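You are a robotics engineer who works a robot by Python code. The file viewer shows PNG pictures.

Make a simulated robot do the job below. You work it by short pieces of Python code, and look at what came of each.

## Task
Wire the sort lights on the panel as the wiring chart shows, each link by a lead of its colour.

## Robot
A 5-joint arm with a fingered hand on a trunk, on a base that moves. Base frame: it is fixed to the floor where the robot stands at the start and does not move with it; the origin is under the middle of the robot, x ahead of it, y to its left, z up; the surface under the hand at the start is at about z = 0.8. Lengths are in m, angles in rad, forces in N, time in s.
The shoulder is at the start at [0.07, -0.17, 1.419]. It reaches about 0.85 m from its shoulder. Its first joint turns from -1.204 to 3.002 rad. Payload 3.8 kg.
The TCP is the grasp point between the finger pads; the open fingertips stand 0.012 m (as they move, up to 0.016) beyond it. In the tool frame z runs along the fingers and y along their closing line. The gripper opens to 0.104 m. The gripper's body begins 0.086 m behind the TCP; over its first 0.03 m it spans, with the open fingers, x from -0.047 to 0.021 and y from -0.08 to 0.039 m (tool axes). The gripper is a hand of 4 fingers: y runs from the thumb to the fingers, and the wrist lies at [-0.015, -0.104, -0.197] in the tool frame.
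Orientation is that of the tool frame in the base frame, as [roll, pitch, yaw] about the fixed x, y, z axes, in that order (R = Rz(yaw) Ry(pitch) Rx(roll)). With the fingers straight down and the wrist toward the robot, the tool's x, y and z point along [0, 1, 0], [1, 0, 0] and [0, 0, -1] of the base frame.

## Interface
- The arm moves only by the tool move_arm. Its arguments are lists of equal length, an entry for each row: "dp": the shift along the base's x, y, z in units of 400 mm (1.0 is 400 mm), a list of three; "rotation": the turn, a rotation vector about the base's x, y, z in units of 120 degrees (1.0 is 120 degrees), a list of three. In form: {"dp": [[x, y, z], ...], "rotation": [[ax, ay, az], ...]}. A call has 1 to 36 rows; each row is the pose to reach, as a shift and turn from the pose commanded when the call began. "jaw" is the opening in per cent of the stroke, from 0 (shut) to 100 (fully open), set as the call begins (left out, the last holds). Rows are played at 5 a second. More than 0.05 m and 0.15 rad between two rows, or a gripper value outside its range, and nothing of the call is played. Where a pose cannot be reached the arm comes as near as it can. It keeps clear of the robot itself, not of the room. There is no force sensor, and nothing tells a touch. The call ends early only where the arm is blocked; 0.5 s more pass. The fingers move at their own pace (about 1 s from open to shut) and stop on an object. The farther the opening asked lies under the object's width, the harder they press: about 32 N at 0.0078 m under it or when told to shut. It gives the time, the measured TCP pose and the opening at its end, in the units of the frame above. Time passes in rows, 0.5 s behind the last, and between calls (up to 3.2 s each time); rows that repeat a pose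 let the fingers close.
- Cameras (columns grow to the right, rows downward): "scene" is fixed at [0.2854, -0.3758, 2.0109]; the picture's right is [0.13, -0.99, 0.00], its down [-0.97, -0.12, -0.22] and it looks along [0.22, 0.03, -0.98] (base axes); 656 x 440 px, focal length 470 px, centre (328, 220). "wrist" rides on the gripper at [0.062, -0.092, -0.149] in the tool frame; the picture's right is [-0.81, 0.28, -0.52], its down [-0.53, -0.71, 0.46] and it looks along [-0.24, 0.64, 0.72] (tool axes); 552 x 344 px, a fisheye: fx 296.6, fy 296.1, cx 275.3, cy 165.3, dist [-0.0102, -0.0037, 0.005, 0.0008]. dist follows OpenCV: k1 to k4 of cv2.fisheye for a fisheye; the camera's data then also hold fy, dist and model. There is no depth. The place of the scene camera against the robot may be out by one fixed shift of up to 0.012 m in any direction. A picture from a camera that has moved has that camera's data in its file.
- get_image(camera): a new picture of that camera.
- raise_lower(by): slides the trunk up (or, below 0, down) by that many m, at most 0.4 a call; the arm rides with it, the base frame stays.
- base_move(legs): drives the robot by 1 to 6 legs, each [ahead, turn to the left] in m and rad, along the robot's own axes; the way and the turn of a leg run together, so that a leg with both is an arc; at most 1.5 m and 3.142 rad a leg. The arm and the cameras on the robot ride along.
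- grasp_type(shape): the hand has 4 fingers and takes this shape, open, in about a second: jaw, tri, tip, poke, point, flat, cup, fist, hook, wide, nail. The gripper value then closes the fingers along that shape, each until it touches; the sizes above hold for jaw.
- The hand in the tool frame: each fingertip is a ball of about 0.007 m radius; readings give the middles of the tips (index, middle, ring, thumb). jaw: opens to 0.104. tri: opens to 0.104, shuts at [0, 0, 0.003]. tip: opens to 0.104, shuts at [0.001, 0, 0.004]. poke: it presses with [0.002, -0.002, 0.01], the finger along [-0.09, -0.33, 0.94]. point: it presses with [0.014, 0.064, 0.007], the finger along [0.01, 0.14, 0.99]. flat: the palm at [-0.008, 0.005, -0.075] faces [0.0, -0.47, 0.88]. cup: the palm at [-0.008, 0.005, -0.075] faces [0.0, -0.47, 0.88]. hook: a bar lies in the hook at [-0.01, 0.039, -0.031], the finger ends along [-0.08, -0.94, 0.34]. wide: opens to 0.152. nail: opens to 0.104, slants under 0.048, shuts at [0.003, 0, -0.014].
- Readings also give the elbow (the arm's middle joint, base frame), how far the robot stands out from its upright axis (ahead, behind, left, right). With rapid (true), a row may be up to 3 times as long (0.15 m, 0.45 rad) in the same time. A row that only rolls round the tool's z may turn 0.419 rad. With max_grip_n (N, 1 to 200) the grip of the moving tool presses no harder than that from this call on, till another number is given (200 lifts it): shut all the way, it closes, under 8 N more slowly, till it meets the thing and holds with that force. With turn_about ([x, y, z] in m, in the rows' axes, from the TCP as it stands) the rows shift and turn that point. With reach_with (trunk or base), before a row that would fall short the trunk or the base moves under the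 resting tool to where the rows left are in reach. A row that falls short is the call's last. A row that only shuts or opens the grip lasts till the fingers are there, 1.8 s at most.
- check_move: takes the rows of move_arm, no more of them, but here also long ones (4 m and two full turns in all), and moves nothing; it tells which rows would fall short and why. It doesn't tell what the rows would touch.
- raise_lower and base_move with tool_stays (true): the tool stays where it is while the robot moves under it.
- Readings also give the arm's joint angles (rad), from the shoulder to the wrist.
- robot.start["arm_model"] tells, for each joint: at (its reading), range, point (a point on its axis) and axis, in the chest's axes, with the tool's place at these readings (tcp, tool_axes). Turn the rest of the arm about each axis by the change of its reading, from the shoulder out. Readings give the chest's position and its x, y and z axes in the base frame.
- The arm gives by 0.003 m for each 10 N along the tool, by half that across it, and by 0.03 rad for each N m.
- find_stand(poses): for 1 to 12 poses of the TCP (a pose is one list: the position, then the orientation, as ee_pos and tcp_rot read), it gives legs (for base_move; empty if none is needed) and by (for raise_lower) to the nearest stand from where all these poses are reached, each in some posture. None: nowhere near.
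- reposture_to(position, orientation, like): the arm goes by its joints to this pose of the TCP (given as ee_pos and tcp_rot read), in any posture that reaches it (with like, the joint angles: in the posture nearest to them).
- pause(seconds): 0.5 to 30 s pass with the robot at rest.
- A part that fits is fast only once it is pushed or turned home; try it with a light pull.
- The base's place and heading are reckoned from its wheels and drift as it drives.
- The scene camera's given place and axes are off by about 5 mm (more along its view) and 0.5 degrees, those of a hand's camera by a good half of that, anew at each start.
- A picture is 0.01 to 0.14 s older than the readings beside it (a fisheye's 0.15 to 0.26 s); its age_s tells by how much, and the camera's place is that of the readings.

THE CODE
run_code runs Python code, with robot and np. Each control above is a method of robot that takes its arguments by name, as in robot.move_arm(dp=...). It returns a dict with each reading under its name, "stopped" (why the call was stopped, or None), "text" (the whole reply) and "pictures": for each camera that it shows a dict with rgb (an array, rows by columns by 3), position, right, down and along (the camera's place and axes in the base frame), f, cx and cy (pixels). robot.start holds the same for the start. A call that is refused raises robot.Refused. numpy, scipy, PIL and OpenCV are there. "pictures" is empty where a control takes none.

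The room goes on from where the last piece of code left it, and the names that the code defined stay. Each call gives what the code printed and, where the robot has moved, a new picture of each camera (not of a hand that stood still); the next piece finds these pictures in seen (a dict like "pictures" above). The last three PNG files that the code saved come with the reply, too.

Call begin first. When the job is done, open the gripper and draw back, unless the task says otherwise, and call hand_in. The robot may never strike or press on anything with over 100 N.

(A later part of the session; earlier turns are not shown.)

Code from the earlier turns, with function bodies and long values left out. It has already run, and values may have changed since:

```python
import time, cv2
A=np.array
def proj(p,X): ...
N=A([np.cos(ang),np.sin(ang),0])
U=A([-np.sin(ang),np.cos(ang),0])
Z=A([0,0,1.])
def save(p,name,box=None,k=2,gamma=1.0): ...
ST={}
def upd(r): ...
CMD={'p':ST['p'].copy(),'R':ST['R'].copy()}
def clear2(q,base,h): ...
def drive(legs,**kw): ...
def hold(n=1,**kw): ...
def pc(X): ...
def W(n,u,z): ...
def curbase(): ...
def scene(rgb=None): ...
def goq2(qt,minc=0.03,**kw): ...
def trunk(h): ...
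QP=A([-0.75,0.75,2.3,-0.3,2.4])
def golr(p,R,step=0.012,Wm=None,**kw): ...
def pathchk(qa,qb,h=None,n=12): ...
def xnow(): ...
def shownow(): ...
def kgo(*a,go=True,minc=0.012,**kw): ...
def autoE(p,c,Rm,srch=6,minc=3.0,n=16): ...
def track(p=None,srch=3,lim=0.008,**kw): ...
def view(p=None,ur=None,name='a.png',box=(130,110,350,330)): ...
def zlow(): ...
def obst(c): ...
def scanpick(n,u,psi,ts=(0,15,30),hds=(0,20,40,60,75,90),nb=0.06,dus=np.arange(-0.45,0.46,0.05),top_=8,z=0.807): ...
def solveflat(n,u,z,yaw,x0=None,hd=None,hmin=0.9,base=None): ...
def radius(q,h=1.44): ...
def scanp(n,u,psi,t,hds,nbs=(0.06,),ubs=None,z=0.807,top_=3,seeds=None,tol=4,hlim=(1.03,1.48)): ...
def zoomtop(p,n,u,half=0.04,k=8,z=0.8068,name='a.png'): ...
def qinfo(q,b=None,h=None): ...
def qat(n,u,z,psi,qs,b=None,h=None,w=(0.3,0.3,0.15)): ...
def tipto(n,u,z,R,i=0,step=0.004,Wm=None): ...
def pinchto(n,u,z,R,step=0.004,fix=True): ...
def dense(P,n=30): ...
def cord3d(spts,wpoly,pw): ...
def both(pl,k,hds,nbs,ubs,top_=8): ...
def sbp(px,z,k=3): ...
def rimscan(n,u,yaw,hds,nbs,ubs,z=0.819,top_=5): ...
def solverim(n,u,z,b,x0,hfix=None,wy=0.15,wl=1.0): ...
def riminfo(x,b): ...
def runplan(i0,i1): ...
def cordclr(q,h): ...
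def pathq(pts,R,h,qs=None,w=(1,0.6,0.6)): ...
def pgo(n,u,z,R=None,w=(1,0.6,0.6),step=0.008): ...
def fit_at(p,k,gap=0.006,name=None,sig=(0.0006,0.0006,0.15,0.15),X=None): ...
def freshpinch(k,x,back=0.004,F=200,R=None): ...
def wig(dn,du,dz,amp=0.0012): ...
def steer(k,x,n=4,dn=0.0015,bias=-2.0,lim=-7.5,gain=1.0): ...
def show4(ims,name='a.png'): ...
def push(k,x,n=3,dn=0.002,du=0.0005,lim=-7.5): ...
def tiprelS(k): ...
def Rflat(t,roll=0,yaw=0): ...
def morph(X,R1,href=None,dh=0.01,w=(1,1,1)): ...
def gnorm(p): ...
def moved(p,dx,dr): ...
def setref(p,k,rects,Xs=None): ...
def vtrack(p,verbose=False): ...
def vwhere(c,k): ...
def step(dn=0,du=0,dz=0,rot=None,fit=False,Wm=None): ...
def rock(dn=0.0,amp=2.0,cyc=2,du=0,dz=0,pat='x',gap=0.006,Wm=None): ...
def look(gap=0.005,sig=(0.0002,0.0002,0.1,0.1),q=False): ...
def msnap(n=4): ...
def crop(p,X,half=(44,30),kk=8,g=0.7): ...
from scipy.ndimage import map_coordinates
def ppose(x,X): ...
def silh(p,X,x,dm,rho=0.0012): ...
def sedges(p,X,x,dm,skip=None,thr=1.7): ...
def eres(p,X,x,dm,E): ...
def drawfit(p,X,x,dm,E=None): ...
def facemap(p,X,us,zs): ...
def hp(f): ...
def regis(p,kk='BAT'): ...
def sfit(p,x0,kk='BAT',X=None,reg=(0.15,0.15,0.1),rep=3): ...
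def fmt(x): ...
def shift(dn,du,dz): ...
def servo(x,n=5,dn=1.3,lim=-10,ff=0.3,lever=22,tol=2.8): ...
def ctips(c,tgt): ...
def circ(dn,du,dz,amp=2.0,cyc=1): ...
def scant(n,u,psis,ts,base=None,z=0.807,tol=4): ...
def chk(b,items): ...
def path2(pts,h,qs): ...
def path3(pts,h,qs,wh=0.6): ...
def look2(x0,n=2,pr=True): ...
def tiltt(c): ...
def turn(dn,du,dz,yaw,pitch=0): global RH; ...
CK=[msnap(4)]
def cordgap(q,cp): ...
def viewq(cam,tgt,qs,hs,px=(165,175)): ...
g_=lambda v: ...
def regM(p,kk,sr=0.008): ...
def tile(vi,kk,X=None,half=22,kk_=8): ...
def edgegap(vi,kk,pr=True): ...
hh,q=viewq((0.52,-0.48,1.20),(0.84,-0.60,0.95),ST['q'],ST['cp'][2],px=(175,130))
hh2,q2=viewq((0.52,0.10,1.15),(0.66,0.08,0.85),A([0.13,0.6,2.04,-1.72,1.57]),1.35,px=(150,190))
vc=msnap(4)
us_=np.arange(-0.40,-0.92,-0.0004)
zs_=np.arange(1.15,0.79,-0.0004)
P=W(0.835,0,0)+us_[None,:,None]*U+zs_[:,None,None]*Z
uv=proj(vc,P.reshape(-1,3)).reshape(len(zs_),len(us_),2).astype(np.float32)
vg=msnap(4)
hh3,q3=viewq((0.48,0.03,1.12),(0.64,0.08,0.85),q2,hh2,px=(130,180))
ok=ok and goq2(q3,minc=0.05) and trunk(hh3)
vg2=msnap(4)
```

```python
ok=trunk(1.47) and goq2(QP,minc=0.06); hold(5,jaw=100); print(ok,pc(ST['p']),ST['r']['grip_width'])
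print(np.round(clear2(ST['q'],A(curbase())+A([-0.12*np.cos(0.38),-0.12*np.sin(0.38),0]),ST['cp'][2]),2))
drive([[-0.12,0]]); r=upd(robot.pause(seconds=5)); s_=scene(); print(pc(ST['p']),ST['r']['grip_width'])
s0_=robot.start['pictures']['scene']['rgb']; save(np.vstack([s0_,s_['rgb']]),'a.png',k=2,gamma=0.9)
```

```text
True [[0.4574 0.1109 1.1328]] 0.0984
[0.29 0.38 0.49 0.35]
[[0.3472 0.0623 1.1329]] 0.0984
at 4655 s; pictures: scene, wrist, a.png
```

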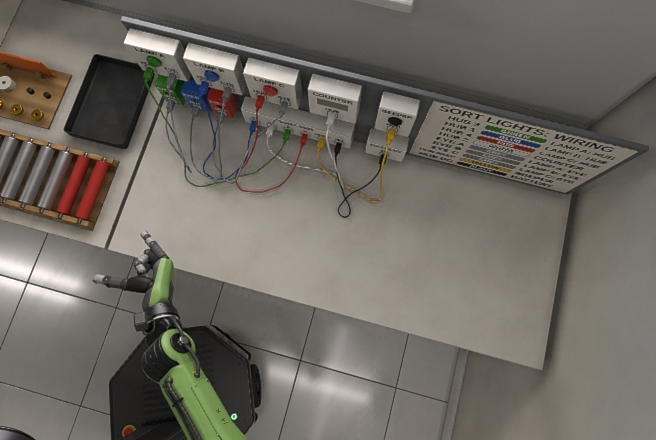

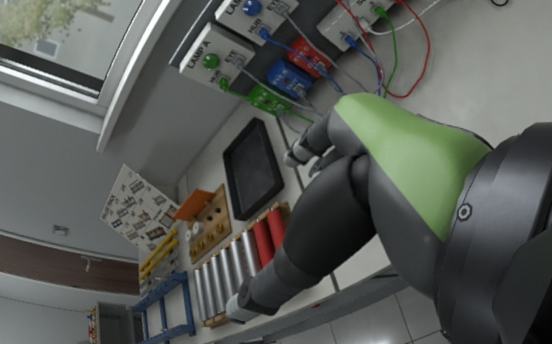

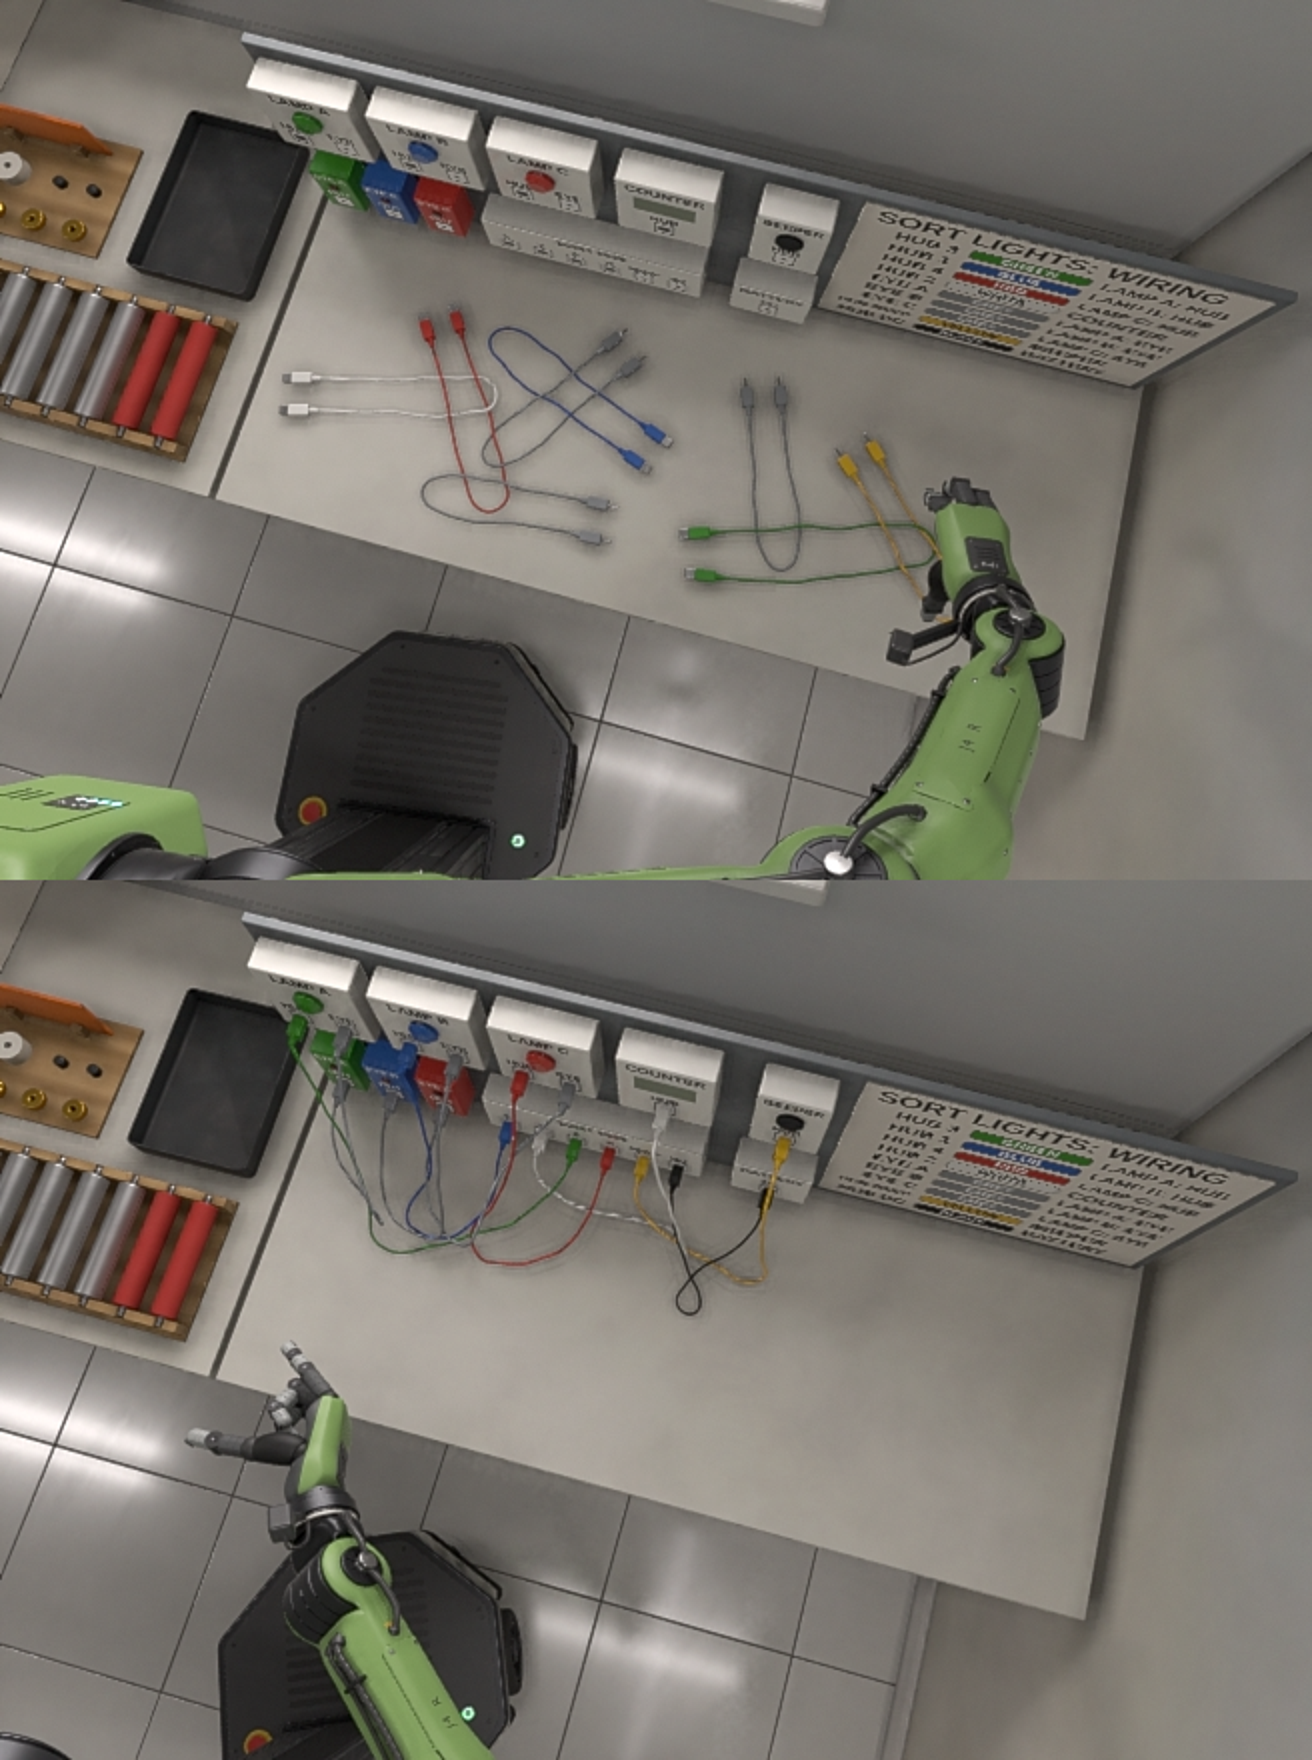

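Request:
hand_in()

```text
Handed in.
```

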